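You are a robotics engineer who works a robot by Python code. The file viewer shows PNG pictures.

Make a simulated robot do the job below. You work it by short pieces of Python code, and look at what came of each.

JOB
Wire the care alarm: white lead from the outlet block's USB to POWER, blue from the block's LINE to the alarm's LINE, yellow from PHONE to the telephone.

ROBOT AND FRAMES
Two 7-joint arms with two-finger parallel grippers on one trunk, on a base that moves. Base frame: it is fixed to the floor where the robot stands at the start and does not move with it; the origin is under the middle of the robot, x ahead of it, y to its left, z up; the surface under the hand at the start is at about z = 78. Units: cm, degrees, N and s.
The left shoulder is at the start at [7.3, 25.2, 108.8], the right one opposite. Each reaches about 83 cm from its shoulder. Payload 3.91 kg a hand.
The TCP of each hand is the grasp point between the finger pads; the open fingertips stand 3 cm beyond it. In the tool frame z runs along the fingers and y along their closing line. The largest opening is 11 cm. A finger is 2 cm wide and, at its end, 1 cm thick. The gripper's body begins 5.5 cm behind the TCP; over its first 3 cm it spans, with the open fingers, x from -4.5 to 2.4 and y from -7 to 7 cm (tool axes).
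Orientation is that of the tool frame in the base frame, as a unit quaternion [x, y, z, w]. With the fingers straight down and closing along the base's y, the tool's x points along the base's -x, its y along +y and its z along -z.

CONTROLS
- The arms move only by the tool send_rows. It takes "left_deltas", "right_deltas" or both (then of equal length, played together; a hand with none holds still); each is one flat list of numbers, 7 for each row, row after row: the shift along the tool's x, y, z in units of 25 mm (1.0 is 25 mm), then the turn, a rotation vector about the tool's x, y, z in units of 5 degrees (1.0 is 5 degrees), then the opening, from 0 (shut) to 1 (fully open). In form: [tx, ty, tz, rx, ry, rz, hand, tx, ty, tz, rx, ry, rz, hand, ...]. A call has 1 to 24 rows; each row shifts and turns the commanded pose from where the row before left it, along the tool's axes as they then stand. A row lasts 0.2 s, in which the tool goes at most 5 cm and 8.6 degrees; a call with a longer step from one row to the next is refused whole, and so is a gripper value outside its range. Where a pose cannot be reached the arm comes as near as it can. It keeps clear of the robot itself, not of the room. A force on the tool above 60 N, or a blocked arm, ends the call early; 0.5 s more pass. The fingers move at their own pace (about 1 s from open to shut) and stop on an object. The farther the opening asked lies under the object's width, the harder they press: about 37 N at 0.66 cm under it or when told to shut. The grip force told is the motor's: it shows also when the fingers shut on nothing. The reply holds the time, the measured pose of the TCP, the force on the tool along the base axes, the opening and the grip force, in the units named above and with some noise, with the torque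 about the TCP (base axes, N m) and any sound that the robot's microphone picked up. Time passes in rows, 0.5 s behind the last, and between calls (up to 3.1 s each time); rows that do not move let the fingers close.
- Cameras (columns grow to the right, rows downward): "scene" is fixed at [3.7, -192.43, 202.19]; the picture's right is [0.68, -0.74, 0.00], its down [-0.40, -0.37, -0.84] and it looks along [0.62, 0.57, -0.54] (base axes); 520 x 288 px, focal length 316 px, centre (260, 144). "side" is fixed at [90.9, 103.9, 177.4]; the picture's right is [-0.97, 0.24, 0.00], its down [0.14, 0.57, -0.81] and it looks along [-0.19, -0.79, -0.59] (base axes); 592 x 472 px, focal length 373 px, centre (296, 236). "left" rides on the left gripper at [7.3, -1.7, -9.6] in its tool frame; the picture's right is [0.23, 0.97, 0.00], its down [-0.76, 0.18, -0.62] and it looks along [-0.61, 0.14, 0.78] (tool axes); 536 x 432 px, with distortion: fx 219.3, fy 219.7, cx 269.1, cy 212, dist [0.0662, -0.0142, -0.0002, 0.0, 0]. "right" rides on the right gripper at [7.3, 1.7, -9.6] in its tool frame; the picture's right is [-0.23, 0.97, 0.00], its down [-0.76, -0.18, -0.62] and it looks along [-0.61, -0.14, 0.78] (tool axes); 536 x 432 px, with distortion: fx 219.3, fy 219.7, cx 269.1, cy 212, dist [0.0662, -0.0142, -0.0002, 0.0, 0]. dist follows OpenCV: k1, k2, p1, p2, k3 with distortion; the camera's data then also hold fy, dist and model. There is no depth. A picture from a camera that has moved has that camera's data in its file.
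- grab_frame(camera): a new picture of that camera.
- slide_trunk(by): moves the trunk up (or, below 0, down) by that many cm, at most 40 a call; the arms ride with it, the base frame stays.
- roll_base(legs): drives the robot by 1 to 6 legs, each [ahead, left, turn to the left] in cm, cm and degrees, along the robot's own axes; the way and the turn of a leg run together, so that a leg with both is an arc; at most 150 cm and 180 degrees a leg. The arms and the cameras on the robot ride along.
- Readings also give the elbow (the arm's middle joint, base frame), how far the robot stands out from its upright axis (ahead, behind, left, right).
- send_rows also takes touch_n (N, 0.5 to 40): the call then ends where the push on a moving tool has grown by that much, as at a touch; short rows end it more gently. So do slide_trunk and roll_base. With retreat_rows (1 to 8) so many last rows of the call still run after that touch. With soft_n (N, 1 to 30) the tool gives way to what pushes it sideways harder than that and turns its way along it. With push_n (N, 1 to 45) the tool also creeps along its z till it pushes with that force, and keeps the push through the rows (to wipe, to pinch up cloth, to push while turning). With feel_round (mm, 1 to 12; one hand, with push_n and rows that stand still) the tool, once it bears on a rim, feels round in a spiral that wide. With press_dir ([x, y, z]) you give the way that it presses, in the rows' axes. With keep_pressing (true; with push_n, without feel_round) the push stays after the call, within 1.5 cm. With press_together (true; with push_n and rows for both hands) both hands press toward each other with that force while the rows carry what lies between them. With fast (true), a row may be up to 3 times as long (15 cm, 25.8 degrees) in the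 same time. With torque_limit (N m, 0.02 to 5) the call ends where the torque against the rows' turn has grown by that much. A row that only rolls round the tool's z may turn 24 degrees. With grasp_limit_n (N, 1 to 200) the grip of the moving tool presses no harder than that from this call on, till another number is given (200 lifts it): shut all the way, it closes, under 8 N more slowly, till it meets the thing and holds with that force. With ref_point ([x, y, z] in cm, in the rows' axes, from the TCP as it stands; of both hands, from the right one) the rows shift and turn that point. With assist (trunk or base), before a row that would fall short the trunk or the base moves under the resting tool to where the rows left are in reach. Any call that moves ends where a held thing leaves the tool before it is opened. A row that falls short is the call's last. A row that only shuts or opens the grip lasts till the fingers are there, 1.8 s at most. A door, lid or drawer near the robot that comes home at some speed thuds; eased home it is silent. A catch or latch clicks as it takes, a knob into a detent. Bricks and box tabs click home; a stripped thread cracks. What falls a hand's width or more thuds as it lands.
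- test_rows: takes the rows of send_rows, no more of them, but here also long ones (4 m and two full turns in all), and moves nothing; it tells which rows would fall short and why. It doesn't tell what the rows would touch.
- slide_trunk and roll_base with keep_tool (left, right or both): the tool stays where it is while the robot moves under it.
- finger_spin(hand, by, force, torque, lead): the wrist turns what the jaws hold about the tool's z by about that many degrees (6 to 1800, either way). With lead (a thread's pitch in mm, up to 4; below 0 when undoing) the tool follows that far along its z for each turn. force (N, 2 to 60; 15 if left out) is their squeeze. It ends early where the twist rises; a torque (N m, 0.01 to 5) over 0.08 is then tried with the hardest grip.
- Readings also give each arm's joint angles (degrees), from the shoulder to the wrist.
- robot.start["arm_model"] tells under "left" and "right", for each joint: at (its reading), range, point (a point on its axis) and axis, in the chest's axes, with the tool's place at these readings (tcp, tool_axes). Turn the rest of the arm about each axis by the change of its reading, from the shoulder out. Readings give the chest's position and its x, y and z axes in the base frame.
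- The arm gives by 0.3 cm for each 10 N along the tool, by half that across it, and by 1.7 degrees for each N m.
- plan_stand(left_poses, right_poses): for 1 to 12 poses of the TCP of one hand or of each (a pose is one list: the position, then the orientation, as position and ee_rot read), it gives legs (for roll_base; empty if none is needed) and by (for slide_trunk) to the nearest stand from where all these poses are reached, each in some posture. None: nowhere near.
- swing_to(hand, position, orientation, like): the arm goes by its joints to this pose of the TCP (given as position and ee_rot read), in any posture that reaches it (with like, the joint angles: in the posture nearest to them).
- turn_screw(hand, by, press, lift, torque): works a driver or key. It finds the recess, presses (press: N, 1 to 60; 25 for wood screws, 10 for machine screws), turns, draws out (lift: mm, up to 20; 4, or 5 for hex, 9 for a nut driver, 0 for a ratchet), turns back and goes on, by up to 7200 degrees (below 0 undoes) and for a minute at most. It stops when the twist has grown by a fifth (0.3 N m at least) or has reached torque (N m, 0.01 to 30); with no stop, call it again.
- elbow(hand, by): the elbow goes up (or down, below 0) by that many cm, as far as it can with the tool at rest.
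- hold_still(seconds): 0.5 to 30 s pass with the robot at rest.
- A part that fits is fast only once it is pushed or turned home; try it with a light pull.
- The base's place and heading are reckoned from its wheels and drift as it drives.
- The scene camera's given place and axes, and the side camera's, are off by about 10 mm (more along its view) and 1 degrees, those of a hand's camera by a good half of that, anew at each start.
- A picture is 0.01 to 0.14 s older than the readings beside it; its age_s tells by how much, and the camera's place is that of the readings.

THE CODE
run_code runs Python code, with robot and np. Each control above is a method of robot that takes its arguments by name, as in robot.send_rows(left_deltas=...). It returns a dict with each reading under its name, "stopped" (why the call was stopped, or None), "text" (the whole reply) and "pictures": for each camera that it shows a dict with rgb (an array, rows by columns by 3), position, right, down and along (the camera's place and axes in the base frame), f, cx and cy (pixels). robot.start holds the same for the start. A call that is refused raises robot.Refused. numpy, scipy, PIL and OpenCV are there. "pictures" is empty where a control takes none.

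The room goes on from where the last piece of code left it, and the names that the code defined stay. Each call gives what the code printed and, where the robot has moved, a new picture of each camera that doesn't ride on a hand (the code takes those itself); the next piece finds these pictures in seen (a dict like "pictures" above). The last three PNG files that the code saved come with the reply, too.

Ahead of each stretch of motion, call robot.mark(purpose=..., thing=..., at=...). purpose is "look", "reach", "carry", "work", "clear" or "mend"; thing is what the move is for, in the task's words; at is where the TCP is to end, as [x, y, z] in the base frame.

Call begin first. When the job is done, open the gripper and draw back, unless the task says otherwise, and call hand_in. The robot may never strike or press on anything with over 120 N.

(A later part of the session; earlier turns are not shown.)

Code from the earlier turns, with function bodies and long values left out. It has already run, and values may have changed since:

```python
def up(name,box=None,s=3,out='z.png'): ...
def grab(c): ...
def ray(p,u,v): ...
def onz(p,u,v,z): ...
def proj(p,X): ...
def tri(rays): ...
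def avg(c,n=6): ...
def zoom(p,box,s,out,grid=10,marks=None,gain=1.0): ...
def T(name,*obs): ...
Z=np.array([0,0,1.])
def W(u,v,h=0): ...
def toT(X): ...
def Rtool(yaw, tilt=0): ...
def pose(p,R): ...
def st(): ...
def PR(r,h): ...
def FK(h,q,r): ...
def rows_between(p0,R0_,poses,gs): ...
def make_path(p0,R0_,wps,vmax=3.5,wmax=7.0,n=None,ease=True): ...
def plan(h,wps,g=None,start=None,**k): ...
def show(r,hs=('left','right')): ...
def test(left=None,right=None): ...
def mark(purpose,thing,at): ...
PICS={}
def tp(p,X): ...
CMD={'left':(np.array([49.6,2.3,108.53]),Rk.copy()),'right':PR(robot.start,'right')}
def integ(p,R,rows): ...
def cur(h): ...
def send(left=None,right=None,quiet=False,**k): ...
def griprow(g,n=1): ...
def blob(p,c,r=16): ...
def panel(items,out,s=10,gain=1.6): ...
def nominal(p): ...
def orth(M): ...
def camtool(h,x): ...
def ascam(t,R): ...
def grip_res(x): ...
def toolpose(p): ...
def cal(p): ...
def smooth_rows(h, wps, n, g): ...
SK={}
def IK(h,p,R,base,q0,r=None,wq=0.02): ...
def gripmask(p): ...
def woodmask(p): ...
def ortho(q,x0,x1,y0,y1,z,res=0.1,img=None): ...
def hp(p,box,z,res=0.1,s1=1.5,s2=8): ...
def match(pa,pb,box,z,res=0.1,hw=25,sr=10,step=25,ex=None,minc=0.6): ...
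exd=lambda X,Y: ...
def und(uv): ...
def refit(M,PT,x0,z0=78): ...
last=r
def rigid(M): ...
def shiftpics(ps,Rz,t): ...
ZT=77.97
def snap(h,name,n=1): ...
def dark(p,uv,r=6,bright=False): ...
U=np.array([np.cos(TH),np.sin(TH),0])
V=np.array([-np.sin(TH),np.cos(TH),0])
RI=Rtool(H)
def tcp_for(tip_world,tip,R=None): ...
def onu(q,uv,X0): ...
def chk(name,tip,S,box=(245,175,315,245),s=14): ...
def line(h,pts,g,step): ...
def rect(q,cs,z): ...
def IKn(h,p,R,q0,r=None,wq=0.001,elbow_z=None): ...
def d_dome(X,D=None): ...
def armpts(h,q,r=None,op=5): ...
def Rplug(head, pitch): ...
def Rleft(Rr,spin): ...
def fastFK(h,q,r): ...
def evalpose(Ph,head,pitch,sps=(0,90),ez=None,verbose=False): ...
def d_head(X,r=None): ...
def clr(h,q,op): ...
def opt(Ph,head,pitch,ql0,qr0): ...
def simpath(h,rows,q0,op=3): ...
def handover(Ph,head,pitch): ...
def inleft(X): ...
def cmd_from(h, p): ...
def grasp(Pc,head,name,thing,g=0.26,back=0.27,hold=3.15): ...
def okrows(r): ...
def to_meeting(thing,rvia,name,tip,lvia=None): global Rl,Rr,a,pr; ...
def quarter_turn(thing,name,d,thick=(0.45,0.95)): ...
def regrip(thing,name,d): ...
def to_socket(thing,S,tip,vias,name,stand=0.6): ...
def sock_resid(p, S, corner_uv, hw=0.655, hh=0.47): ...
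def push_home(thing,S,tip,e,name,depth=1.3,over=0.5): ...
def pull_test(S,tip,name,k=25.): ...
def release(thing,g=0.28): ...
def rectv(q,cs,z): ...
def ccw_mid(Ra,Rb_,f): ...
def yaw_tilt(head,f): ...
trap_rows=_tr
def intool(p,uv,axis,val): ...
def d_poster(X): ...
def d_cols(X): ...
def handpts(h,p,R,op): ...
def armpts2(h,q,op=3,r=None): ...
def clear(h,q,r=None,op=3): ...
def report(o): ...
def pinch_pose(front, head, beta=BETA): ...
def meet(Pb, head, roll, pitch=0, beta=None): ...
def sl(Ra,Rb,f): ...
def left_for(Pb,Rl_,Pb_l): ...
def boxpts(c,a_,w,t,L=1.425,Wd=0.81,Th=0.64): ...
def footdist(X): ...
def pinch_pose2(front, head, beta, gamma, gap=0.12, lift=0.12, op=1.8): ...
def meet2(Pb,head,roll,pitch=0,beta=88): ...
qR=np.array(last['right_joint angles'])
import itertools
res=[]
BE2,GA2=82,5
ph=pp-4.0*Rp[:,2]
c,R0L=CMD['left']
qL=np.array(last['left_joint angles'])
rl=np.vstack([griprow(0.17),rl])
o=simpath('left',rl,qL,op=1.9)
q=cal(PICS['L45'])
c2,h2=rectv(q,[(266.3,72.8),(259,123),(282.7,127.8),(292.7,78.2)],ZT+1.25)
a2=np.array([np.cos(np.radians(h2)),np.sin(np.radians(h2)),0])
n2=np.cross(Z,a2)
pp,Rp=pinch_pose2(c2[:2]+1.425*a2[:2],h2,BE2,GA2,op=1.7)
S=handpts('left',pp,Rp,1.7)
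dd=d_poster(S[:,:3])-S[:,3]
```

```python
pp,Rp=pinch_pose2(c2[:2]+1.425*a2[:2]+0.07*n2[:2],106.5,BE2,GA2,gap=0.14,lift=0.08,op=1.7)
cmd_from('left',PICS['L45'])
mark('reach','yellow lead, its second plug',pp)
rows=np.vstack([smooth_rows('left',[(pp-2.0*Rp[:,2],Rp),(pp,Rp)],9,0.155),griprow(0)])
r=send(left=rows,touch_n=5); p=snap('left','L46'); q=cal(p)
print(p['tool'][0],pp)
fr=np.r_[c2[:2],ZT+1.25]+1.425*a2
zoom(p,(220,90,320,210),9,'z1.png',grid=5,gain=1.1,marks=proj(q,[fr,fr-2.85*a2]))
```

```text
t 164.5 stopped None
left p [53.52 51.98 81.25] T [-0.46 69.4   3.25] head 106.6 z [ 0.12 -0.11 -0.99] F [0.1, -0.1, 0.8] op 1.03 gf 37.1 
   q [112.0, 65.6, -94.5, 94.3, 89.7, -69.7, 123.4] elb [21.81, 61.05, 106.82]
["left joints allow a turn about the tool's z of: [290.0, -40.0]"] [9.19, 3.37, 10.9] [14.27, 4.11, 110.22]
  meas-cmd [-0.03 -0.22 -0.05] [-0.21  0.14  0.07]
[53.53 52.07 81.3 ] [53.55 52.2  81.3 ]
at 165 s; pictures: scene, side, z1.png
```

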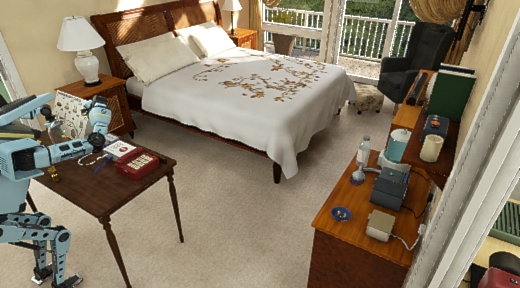

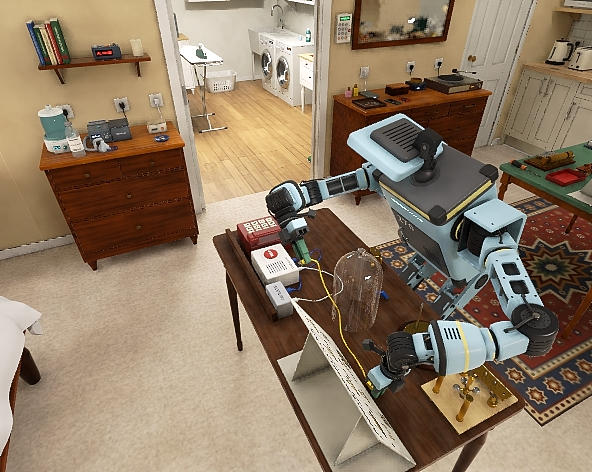

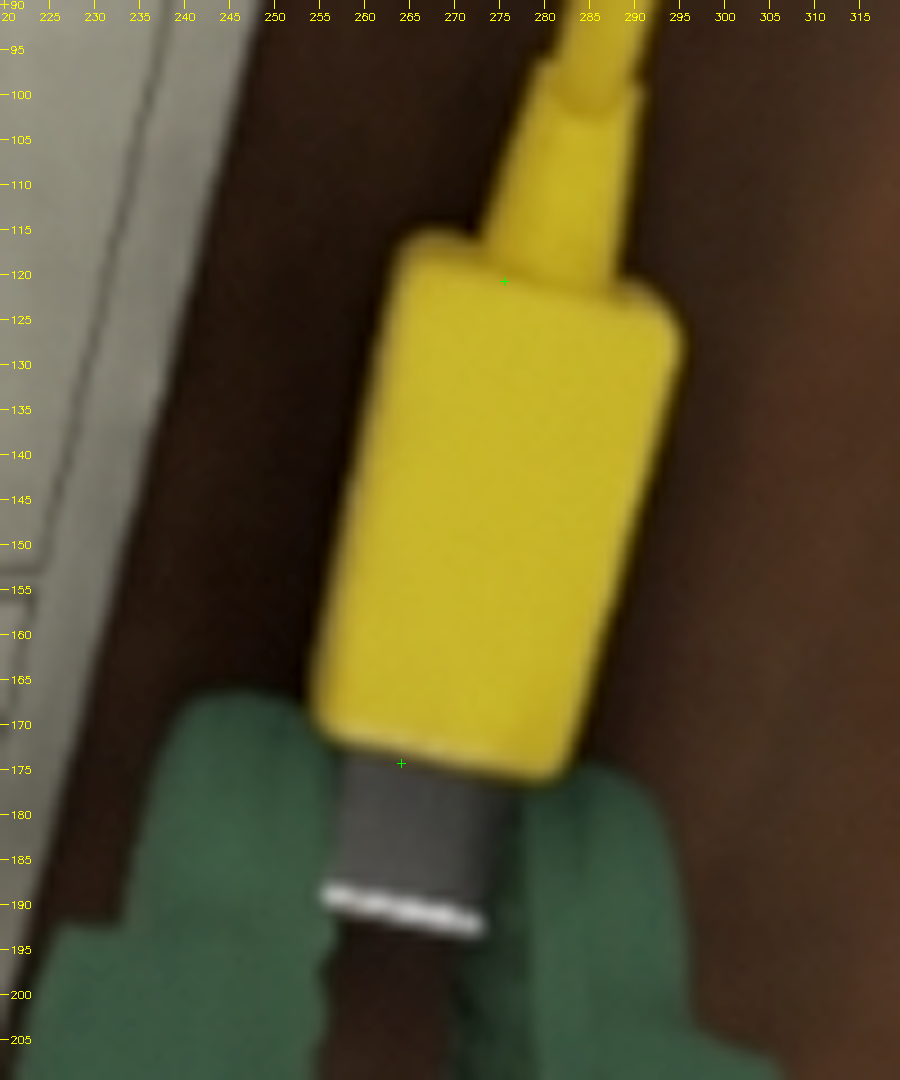

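```python
pt,Rt=PICS['L46']['tool']
Pb_l2=Rt.T@(np.r_[c2[:2],ZT+0.64]-pt); print(Pb_l2); Pb_l2[1]=0
MEET2=((68,10,114.5),15,108,0,BE2)
(pmR2,RmR2),(pmL2,RmL2)=meet2(*MEET2); pmL2=left_for(MEET2[0],RmL2,Pb_l2); print(pmL2,pmR2)
c,R0L=CMD['left']; qL=np.array(last['left_joint angles']); qR=np.array(last['right_joint angles'])
rl=trap_rows('left',[(c-4.5*R0L[:,2]-0.3*U,R0L),(np.array([55.5,47,98.]),sl(R0L,RmL2,0.18)),(np.array([63.5,33,110.]),sl(R0L,RmL2,0.58)),(pmL2,RmL2)],24,0,ramp=4); o=simpath('left',rl,qL,op=1); report(o)
print([(x[3]['dome'],x[3]['poster']) for x in o])
tip=np.array([-3.0,-0.04,2.05]); S=SK['PHONE']; P1=tcp_for(S-0.6*U,tip); c,R0R=CMD['right']
rr=smooth_rows('right',[(np.array([62.5,0,98.]),sl(R0R,RI,0.6)),(P1-1.8*U+0.8*V+5*Z,RI),(P1-1.2*U+0.1*Z,RI),(P1,RI)],24,0); o2=simpath('right',rr,qR,op=1.5); report(o2)
print('hands apart',min(np.min(np.linalg.norm(armpts2('left',a_[0])[:,None,:3]-armpts2('right',b_[0])[None,:,:3],axis=2)) for a_,b_ in zip(o,o2)))
print('plug dist',[int(np.linalg.norm(tp({'tool':integ(*CMD['left'],rl[:k])},[5,0,3])-tp({'tool':integ(*CMD['right'],rr[:k])},[2.3,0,2]))) for k in range(0,25,2)])
if okrows(rl) and okrows(rr) and test(left=rl,right=rr):
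    mark('carry','yellow lead, to PHONE',tcp_for(S+1.25*U,tip))
    r=send(left=rl,right=rr); print(clear('left',r['left_joint angles']),clear('right',r['right_joint angles']))
    p=chk('R47',tip,S,box=(245,185,315,255)); zoom(p,(0,0,536,300),2,'z2.png',grid=20,gain=1.1); print(proj(cal(p),[S,tp(p,tip)[0]]))
    pL=snap('left','L47'); zoom(pL,(0,0,536,432),2,'z3.png',grid=40)
```

```text
[ 2.44 -0.17  3.09]
[ 70.08  13.23 115.34] [ 68.2    8.03 113.87]
 min {'dome': 9.0, 'head': 14.7, 'poster': 1.3, 'cols': 6.4, 'table': 0.9} err 0.0 end q [117.  17. -59.  61. 128. -68.  40.] elb [ 41.88  42.37 109.1 ] q6 [-70, -76, -78, -75, -70, -66, -65, -66]
[(14.2, 1.3), (14.2, 2.3), (14.3, 3.6), (14.1, 4.8), (13.8, 5.9), (13.5, 6.8), (13.4, 7.6), (13.6, 8.2), (14.1, 8.7), (13.1, 9.0), (12.2, 9.2), (11.7, 9.4), (11.4, 9.6), (11.4, 9.7), (11.6, 9.9), (12.0, 10.5), (12.2, 11.3), (12.1, 11.0), (12.3, 10.8), (12.7, 11.1), (12.0, 11.0), (10.5, 11.6), (9.5, 11.9), (9.0, 11.7)]
 min {'dome': 8.6, 'head': 14.5, 'poster': 14.8, 'cols': 32.5, 'table': 2.6} err 0.0 end q [ 98.  51. -72. 107.  77. -94.  54.] elb [ 46.63 -39.85 101.17] q6 [-79, -81, -86, -92, -97, -99, -97, -94]
hands apart 27.721639373606454
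plug dist [38, 38, 37, 34, 34, 34, 36, 39, 42, 43, 43, 42, 40]
 max step 6.1 deg 3.2 cm
 max step 4.2 deg 2.8 cm
TEST 24 every row is in reach
t 169.8 stopped None
left p [ 70.19  13.27 115.39] T [ 8.95 28.32 37.39] head 16.3 z [ 0.11 -0.95 -0.3 ] F [-0.2, -0.2, -0.1] op 1.03 gf 36.7 
   q [117.8, 16.6, -58.8, 60.7, 129.0, -68.4, 39.7] elb [42.13, 42.28, 109.01]
right p [ 62.37 -13.48  83.39] T [-3.57  3.42  5.39] head 10.8 z [-0.01  0.   -1.  ] F [0.8, 0.0, -0.1] op 1.49 gf 37.4 
   q [97.2, 51.3, -71.6, 107.6, 76.8, -94.1, 53.8] elb [46.53, -39.89, 100.99]
["left joints allow a turn about the tool's z of: [220.0, -140.0]", "right joints allow a turn about the tool's z of: [120.0, -220.0]"] [9.19, 3.36, 11.0] [14.27, 4.11, 110.18]
  meas-cmd [0.11 0.04 0.05] [-0.4   0.28  0.12]
  meas-cmd [-0.11 -0.09 -0.22] [0.2  0.36 0.38]
{'dome': 9.0, 'head': 15.9, 'poster': 11.7, 'cols': 8.7, 'table': 24.7} {'dome': 23.5, 'head': 20.8, 'poster': 38.4, 'cols': 47.6, 'table': 2.5}
tip-socket (u,v,h) [-0.73 -0.11 -0.3 ] rot err [0.38 0.47 0.33] read-pic [-0.04  0.14  0.12]
[[284.94 231.94]
 [281.35 221.9 ]]
at 170 s; pictures: scene, side, z1.png, z2.png, z3.png
```

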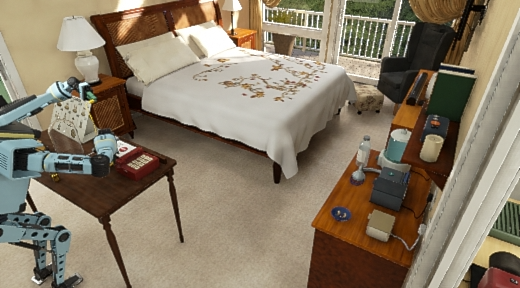

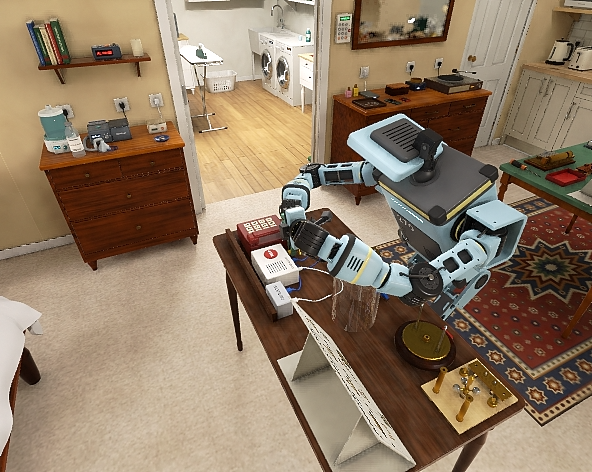

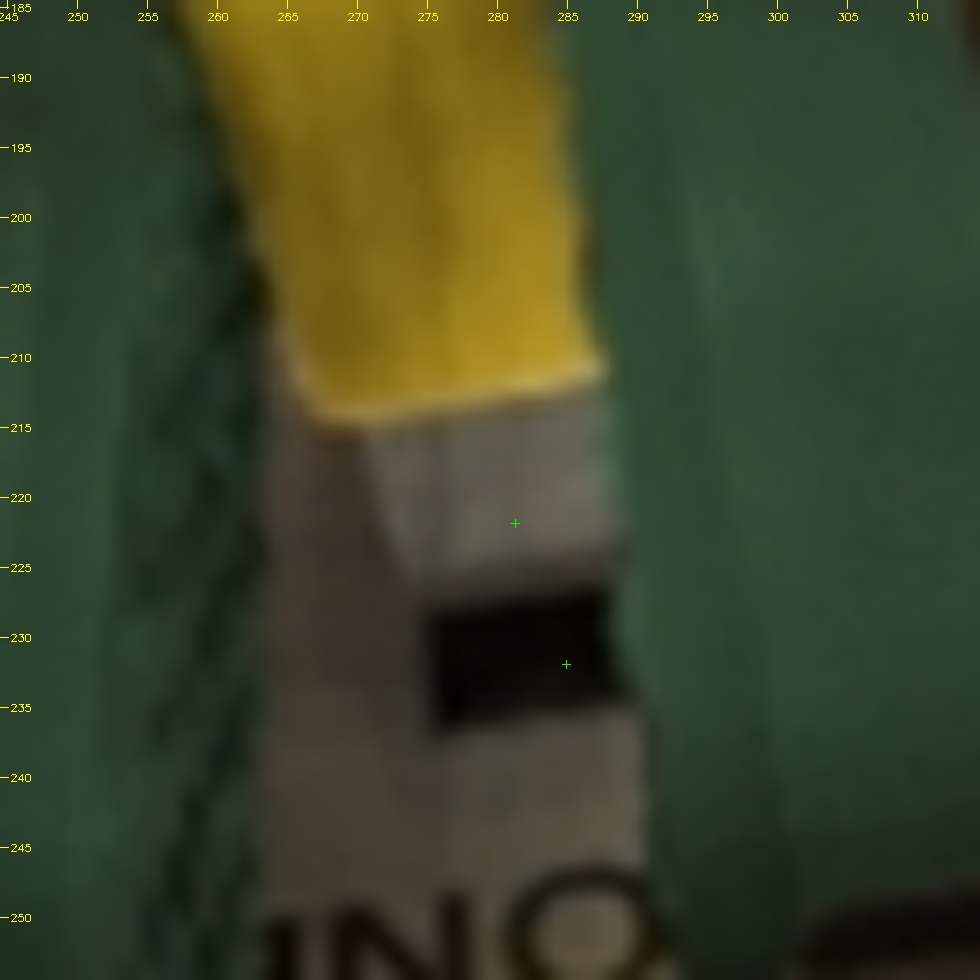

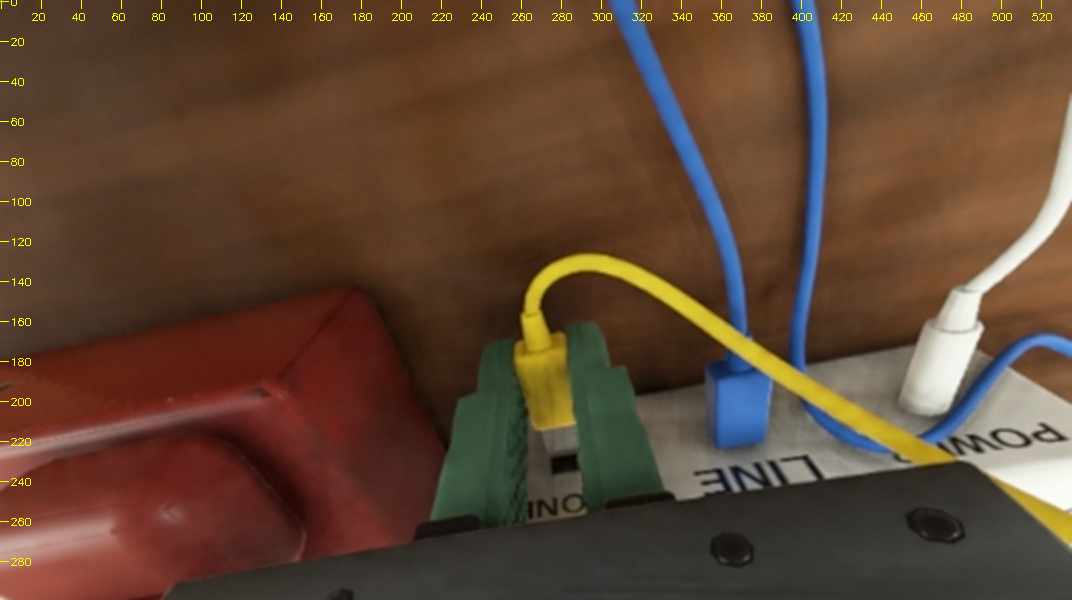

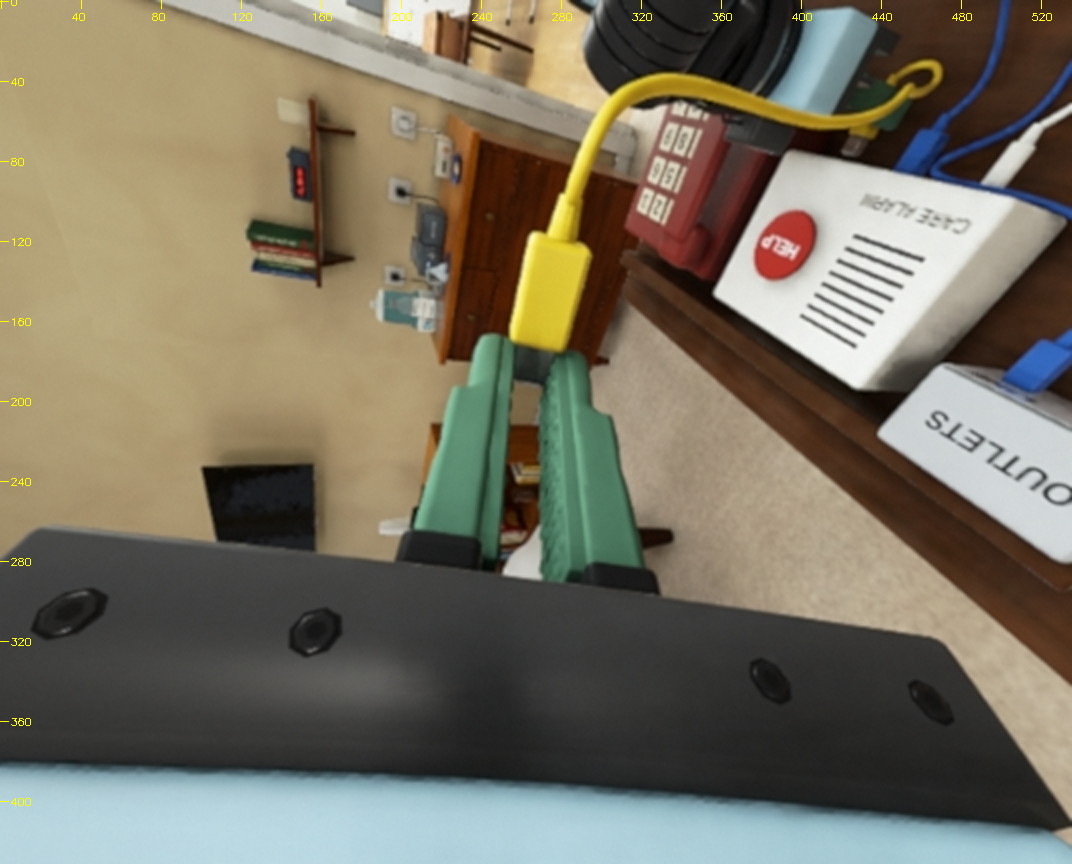

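```python
p=PICS['R47']; q=cal(p)
res=sock_resid(p,S,(275.7,236.9)); print('res',res, 'lower',toT(onu(q,(274.8,228.2),S))-toT(S))
e=toT(tp(p,tip)[0])-toT(S)-res; print('e',e)
# where the tip's upper front edge is seen, in the tool
print([intool(p,uv,2,2.05-0.415) for uv in ((273.3,225.7),(287,223.3))],[intool(p,uv,2,2.05-0.64) for uv in ((267,214.8),(287,211.7))])
zoom(PICS['R35'],(245,185,315,255),10,'z1.png',grid=5); print(toT(tp(PICS['R35'],tip)[0])-toT(SK['LINE']) if 'LINE' in SK else SK.keys()); print({k:toT(v).round(2) for k,v in SK.items()})
```

```text
res [ 0.   -0.03 -0.13] lower [ 0.   -0.72 -0.58]
e [-0.73 -0.07 -0.17]
[array([-2.85, -0.6 ,  1.63]), array([-2.85,  0.36,  1.64])] [array([-1.63, -0.76,  1.41]), array([-1.68,  0.55,  1.41])]
[-0.75 -0.02 -0.28]
{'PHONE': array([0.15, 3.45, 3.56]), 'LINE': array([0.15, 9.06, 3.56]), 'POWER': array([ 0.15, 14.62,  3.56]), 'bLINE': array([ 8.93, 23.66,  3.56]), 'bUSB': array([ 8.91, 29.09,  3.56]), 'TEL': array([ -6.51, -12.8 ,   3.26])}
at 170 s; pictures: z1.png
```

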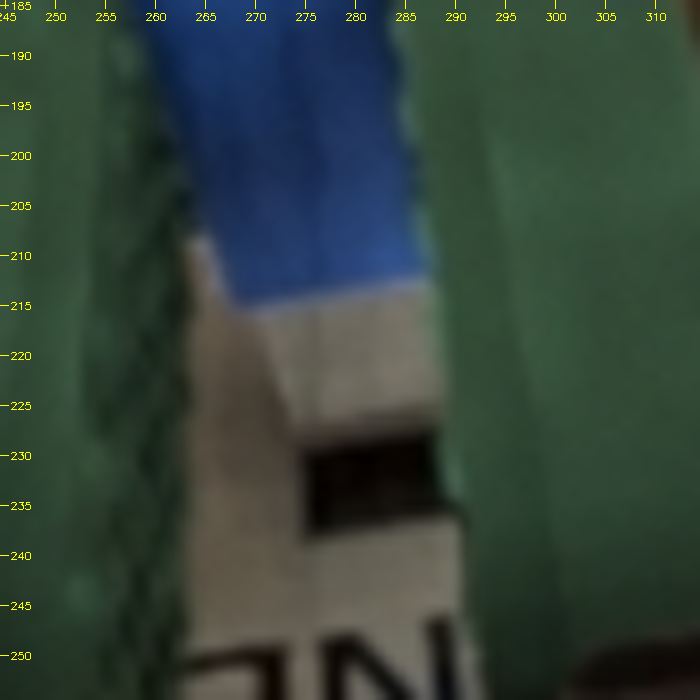

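```python
tip=np.array([-2.96,-0.04,2.05]); e=toT(tp(p,tip)[0])-toT(S)-res
r=push_home('yellow lead, into PHONE',S,tip,e,'R48',depth=1.25,over=0.45); print([l for l in r['text'].split('\n') if 'heard' in l or 'stop' in l])
```

```text
t 172.6 stopped None
right p [ 64.22 -13.09  83.73] T [-1.68  3.47  5.73] head 10.6 z [-0.01 -0.   -1.  ] F [-13.4, -4.4, 4.4] op 1.49 gf 37.1 
   q [98.2, 48.4, -71.4, 102.1, 76.9, -95.2, 51.1] elb [47.56, -38.52, 101.01]
["right joints allow a turn about the tool's z of: [120.0, -220.0]", 'heard: snap'] [9.18, 3.36, 10.9] [14.18, 3.99, 110.13]
  meas-cmd [-0.67 -0.22 -0.05] [-0.19  0.79  0.15]
F uvh -13.974141948001835 -1.9087579252213946 4.4
tip-socket (u,v,h) [ 1.13 -0.06 -0.02] rot err [-0.2   0.88  0.22] read-pic [-0.09  0.08  0.18]
['heard: snap']
at 173 s; pictures: scene, side, z1.png
```

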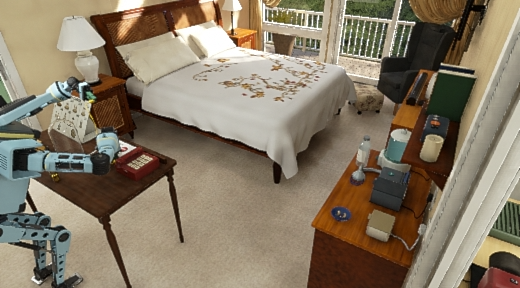

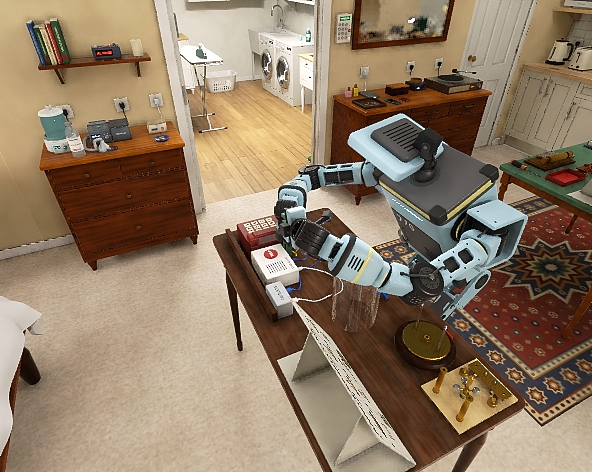

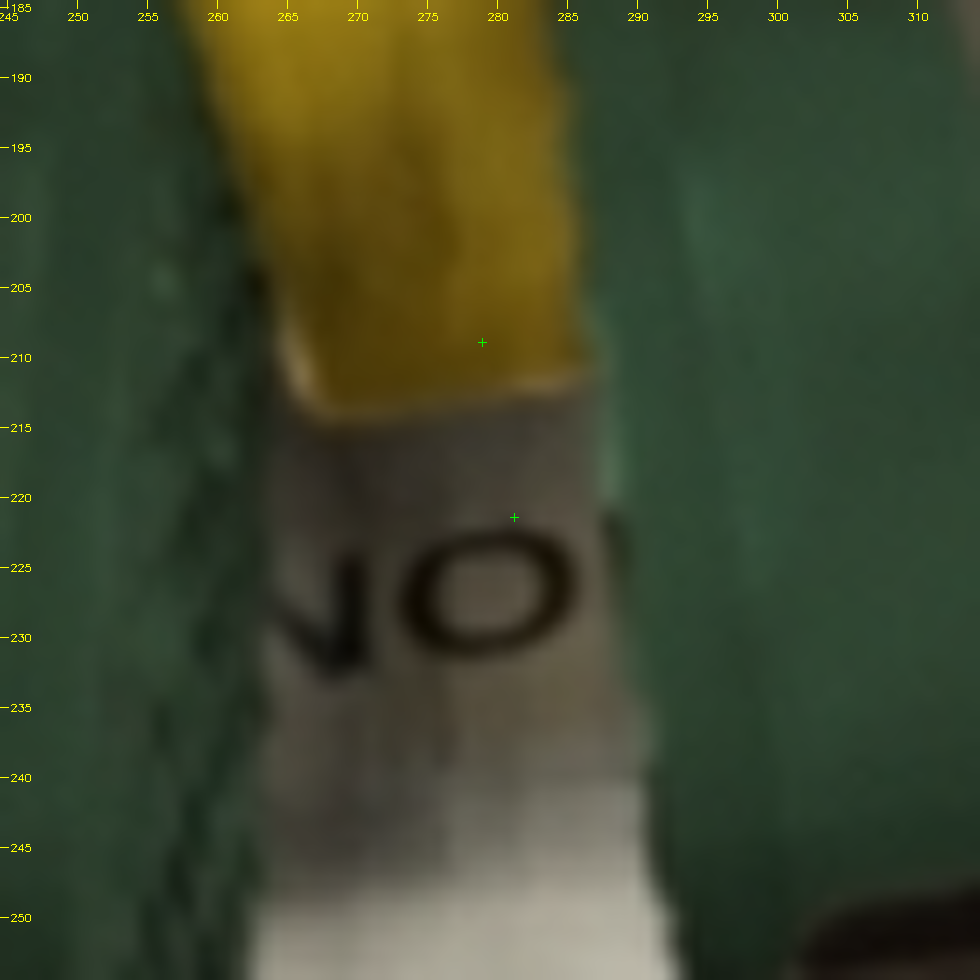

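```python
f=pull_test(S,tip,'R49')
zoom(PICS['R49'],(0,0,536,300),2,'z2.png',grid=20,gain=1.1)
```

```text
t 174.0 stopped None
right p [ 64.2  -13.08  83.7 ] T [-1.7   3.48  5.7 ] head 10.6 z [-0. -0. -1.] F [2.5, -2.3, 0.6] op 1.49 gf 37.3 
   q [98.0, 48.9, -71.3, 103.3, 76.2, -94.8, 51.9] elb [47.24, -38.82, 100.85]
["right joints allow a turn about the tool's z of: [120.0, -220.0]"] [9.2, 3.37, 11.0] [14.44, 4.09, 110.13]
  meas-cmd [-0.05 -0.07 -0.12] [-0.13  0.22  0.15]
pull 2.0437346429571766 moved -0.017866237963758635
tip-socket (u,v,h) [1.21 0.01 0.01] rot err [0.04 0.17 0.08] read-pic [-0.2  -0.05  0.14]
at 174 s; pictures: scene, side, z1.png, z2.png
```

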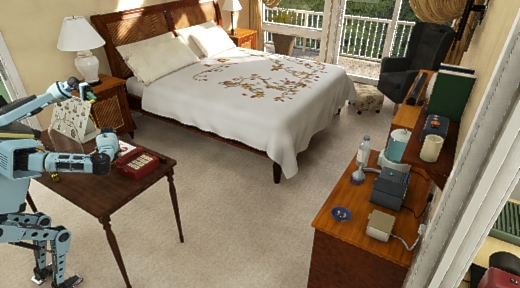

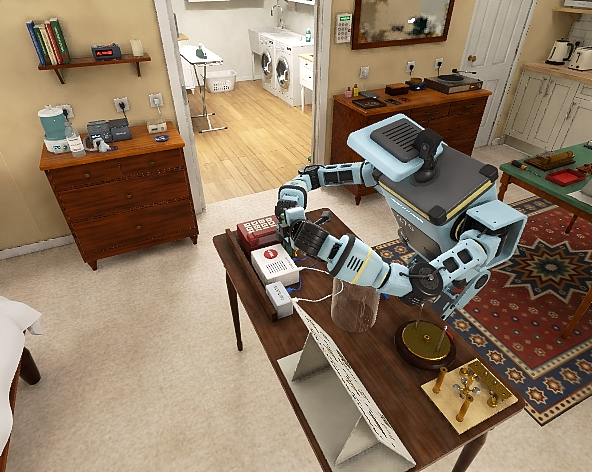

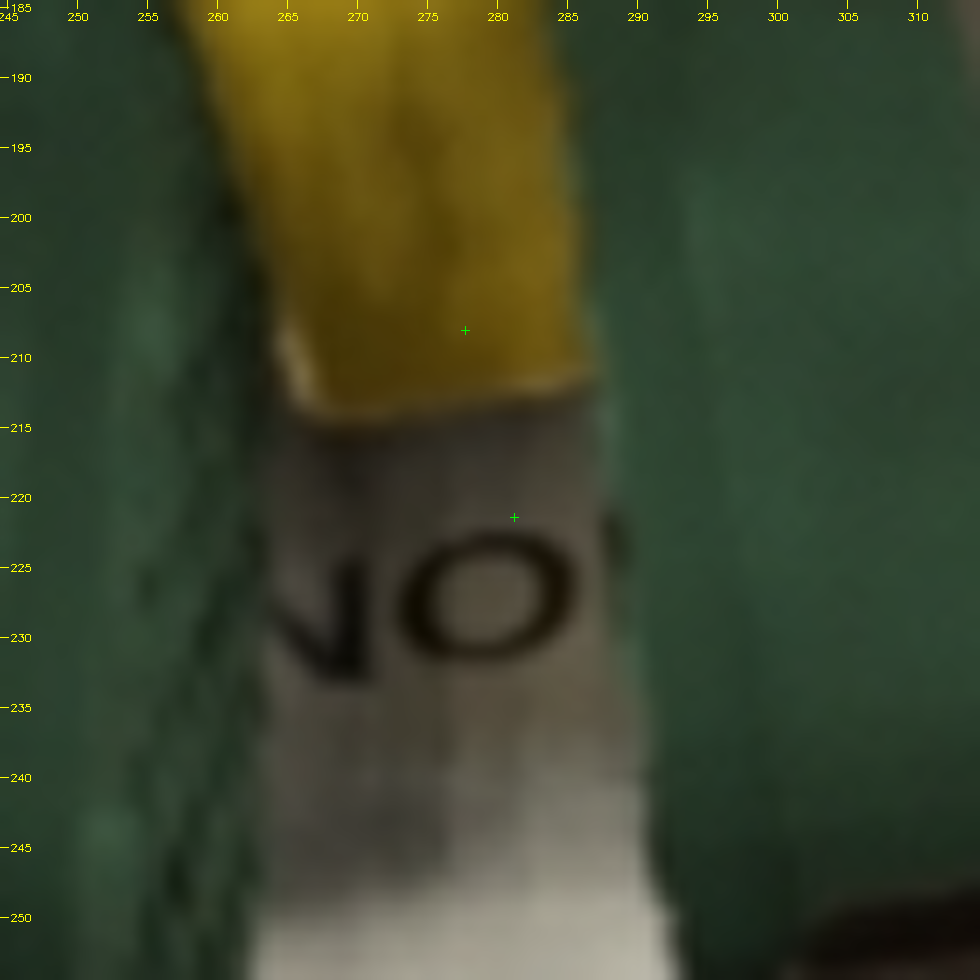

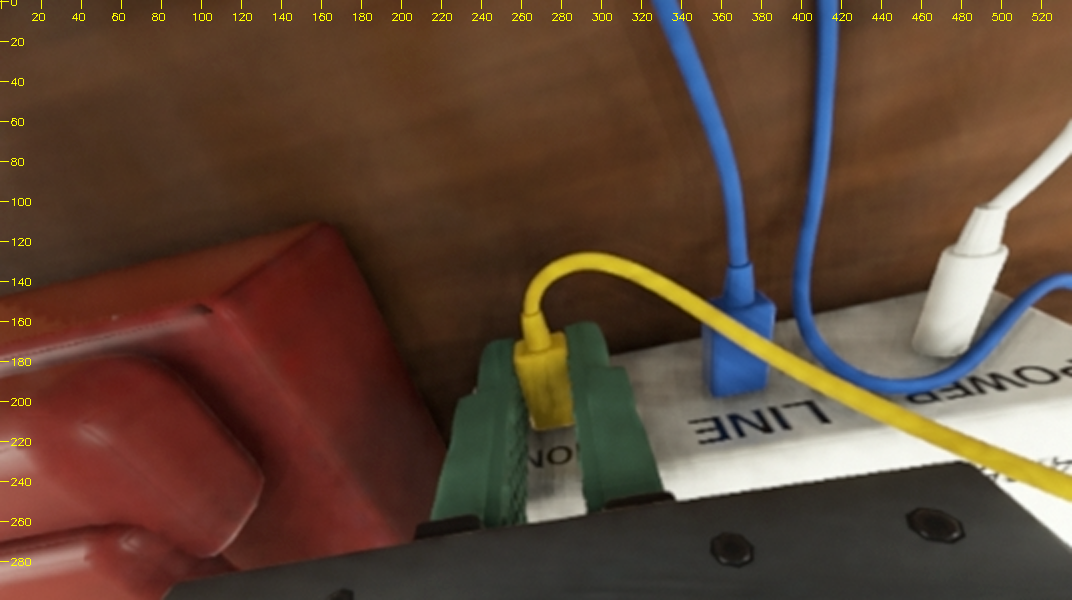

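```python
pL=PICS['L47']; Pb=tp(pL,Pb_l2)[0]; print(Pb)
pwR2=Pb-RmR2@[-0.3,0,2.05]-3.5*RmR2[:,2]
def mk():
    c,R0R=CMD['right']
    return trap_rows('right',[(c+[0,0,4.5]-0.4*U,R0R),(np.array([66,-10,100.]),sl(R0R,RmR2,0.3)),(np.array([68.5,-2,109.5]),sl(R0R,RmR2,0.75)),(pwR2,RmR2)],24,0.28,ramp=3)
qR=np.array(last['right_joint angles']); qL=np.array(last['left_joint angles'])
rr=mk(); o=simpath('right',rr,qR); report(o); print([x[2].round(0) for x in o[::4]])
AL=armpts2('left',qL,1); print('apart',min(np.min(np.linalg.norm(AL[:,None,:3]-armpts2('right',b_[0])[None,:,:3],axis=2)-AL[:,None,3]-armpts2('right',b_[0])[None,:,3]) for b_ in o))
if okrows(rr) and test(right=rr):
    release('yellow lead, at PHONE')
    rr=mk(); mark('reach','yellow lead, its second plug',pwR2+3.5*RmR2[:,2])
    r=send(right=rr); print(clear('right',r['right_joint angles']),r['left_opening'],r['left_contact_force'])
    pL=snap('left','L50'); pR=snap('right','R50'); ql,qr=cal(pL),cal(pR)
    b=np.radians(BE2); a_l2=np.array([-np.sin(b),0,-np.cos(b)]); t_l2=np.array([np.cos(b),0,-np.sin(b)]); w_l2=np.array([0,-1.,0])
    B=tp(pL,boxpts(Pb_l2,a_l2,w_l2,t_l2))
    print('body centre in right',(B.mean(0)-pR['tool'][0])@pR['tool'][1],'axes',pR['tool'][1].T@pL['tool'][1]@np.array([a_l2,w_l2,t_l2]).T)
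    zoom(pR,(235,120,335,230),10,'z1.png',grid=5,marks=proj(qr,B)); zoom(pL,(205,80,340,200),8,'z2.png',grid=5,marks=proj(ql,B)); zoom(pR,(0,0,536,432),2,'z3.png',grid=40)
```

```text
[ 68.17  10.01 114.61]
 min {'dome': 19.5, 'head': 19.8, 'poster': 26.4, 'cols': 44.3, 'table': 3.6} err 0.0 end q [ 86.  23. -29.  78. 140. -65.  25.] elb [ 49.88 -26.73  93.73] q6 [-95, -98, -95, -91, -85, -79, -72, -66]
[array([ 48., -39., 101.]), array([ 47., -40., 104.]), array([ 48., -40., 104.]), array([ 48., -38., 102.]), array([ 49., -35., 100.]), array([ 50., -30.,  96.])]
apart 3.0685456626183196
 max step 5.4 deg 2.4 cm
TEST 24 every row is in reach
  meas-cmd [-0.2   0.01 -0.18] [-0.13  0.22  0.15]
t 179.9 stopped None
right p [ 69.17   4.97 112.53] T [ 6.45 20.34 34.53] head -163.6 z [-0.25  0.92  0.31] F [-0.4, -0.4, -0.3] op 3.06 gf 0.1 
   q [86.4, 23.9, -30.2, 77.6, 141.6, -64.1, 24.0] elb [49.93, -26.9, 93.89]
["right joints allow a turn about the tool's z of: [160.0, -210.0]"] [9.19, 3.36, 10.9] [14.41, 4.11, 110.14]
  meas-cmd [-0.07  0.13 -0.36] [-0.08  0.38  0.2 ]
{'dome': 19.3, 'head': 19.9, 'poster': 26.3, 'cols': 44.1, 'table': 9.4} 1.02 [-0.2, 0.4, 0.2]
body centre in right [-0.41  0.36  5.62] axes [[-1.   -0.   -0.  ]
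 [-0.    1.   -0.01]
 [-0.    0.01  1.  ]]
at 180 s; pictures: scene, side, z1.png, z2.png, z3.png
```

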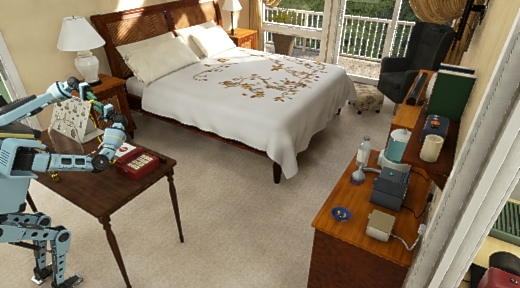

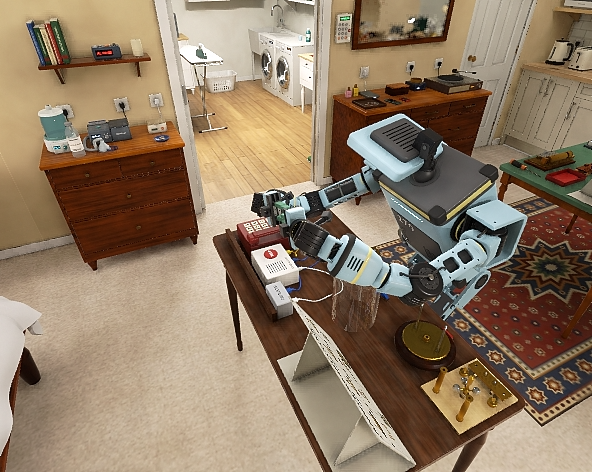

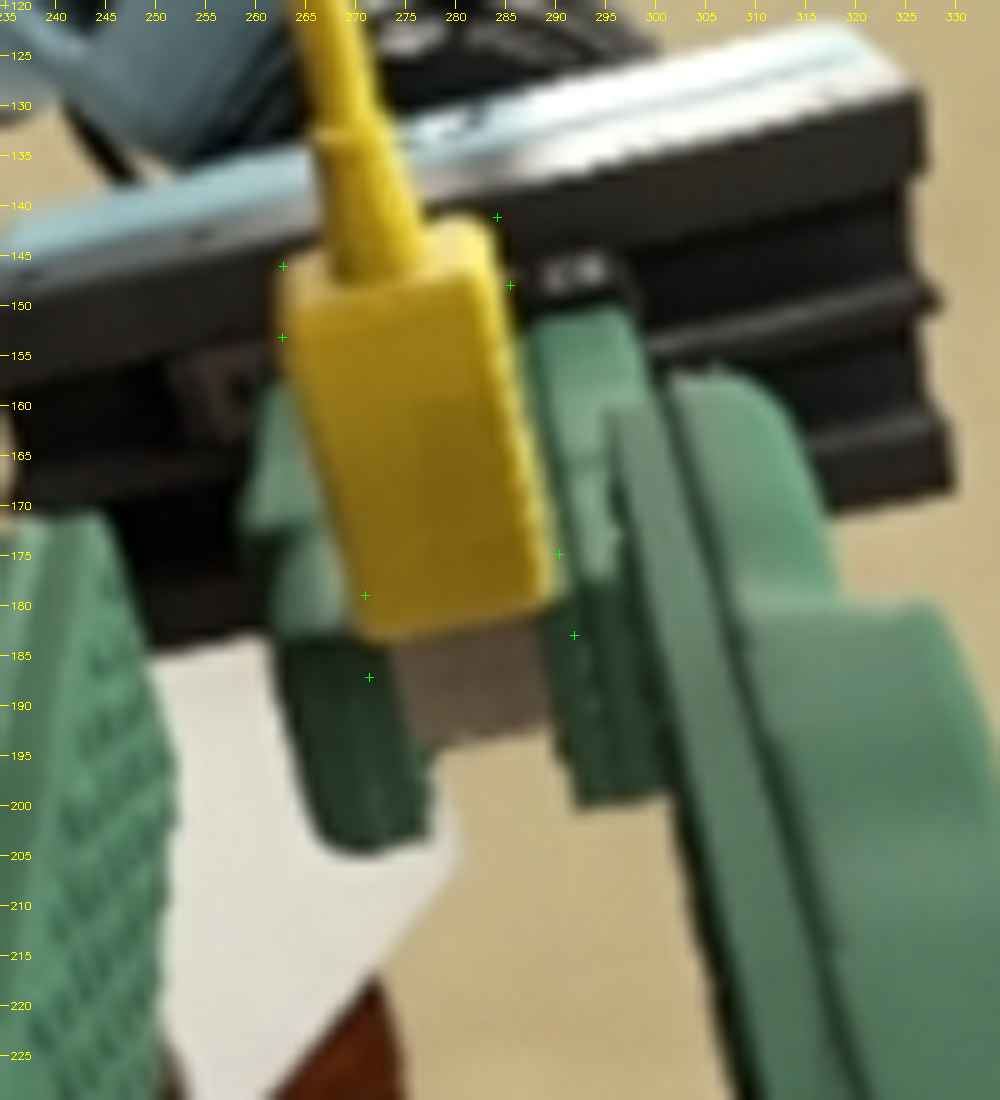

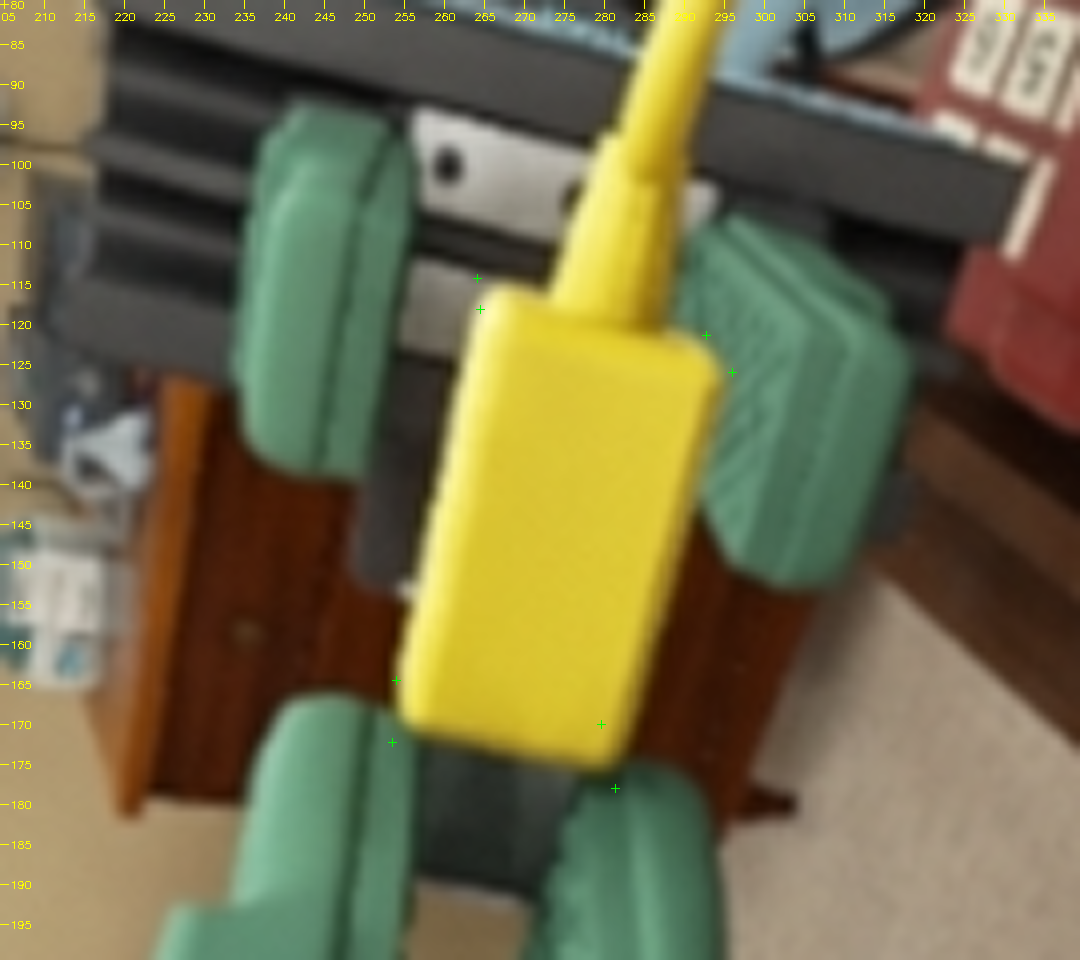

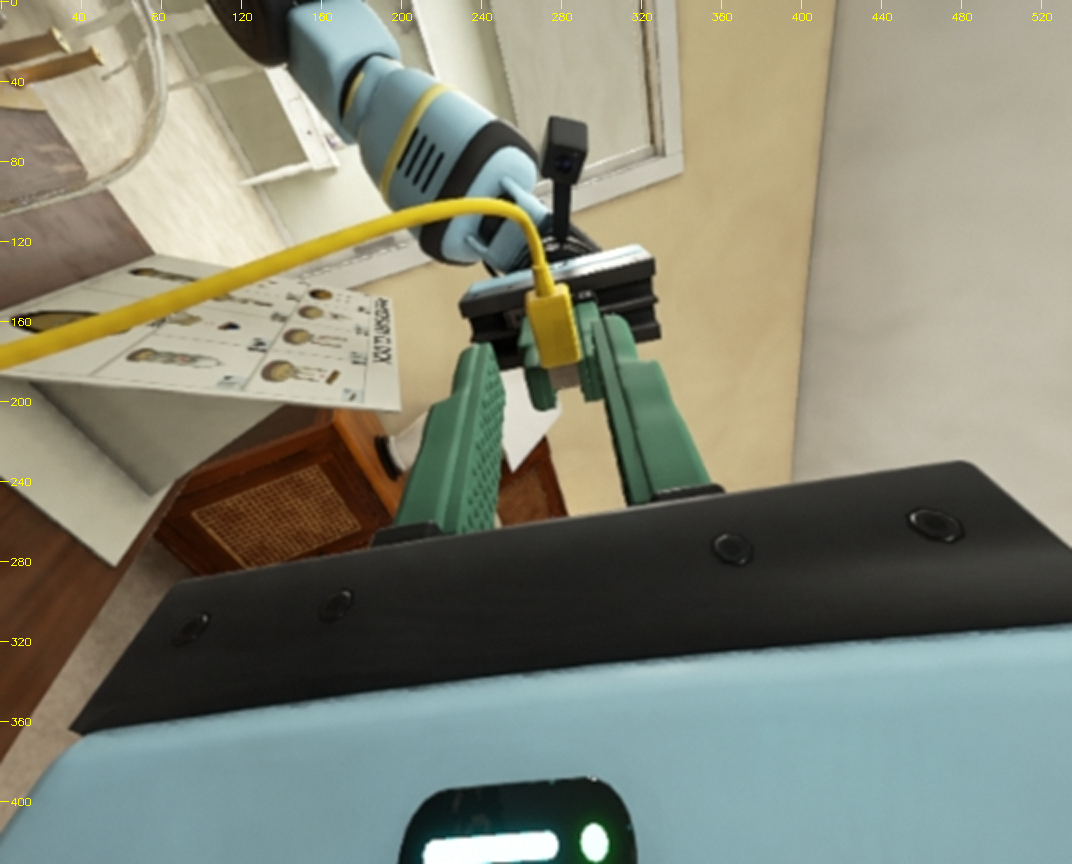

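```python
def ftips(op): return np.array([[x,y*op/2,3] for y in (-1,1) for x in (-1,1)])
FR=tp(pR,ftips(3.06)); FL=tp(pL,ftips(1.03))
zoom(pL,(225,80,335,200),9,'z1.png',grid=5,marks=np.vstack([proj(ql,FR),proj(ql,FL)])); zoom(pR,(225,135,325,225),11,'z2.png',grid=5,marks=np.vstack([proj(qr,FL),proj(qr,FR)]))
print(proj(ql,FR),proj(qr,FL))
# plug's front edge centre, on each side, as seen by each camera
print('R sees',intool(pR,(280,181.7),2,5.62-0.64),intool(pR,(272.5,148),2,5.62-0.64),'L sees',intool(pL,(267.7,173.5),2,3.09-0.64*np.sin(b)-1.425*np.cos(b)))
print(pR['read']-pR['tool'][0],pL['read']-pL['tool'][0])
```

```text
[[296.2  151.56]
 [305.58 120.46]
 [252.15 141.21]
 [258.29 108.25]] [[291.9  202.37]
 [287.64 180.51]
 [279.84 204.68]
 [274.93 183.13]]
R sees [-1.5   0.3   4.98] [1.23 0.3  4.98] L sees [ 1.22 -0.02  2.26]
[ 0.03  0.09 -0.05] [-0.04  0.02  0.04]
at 180 s; pictures: z1.png, z2.png
```

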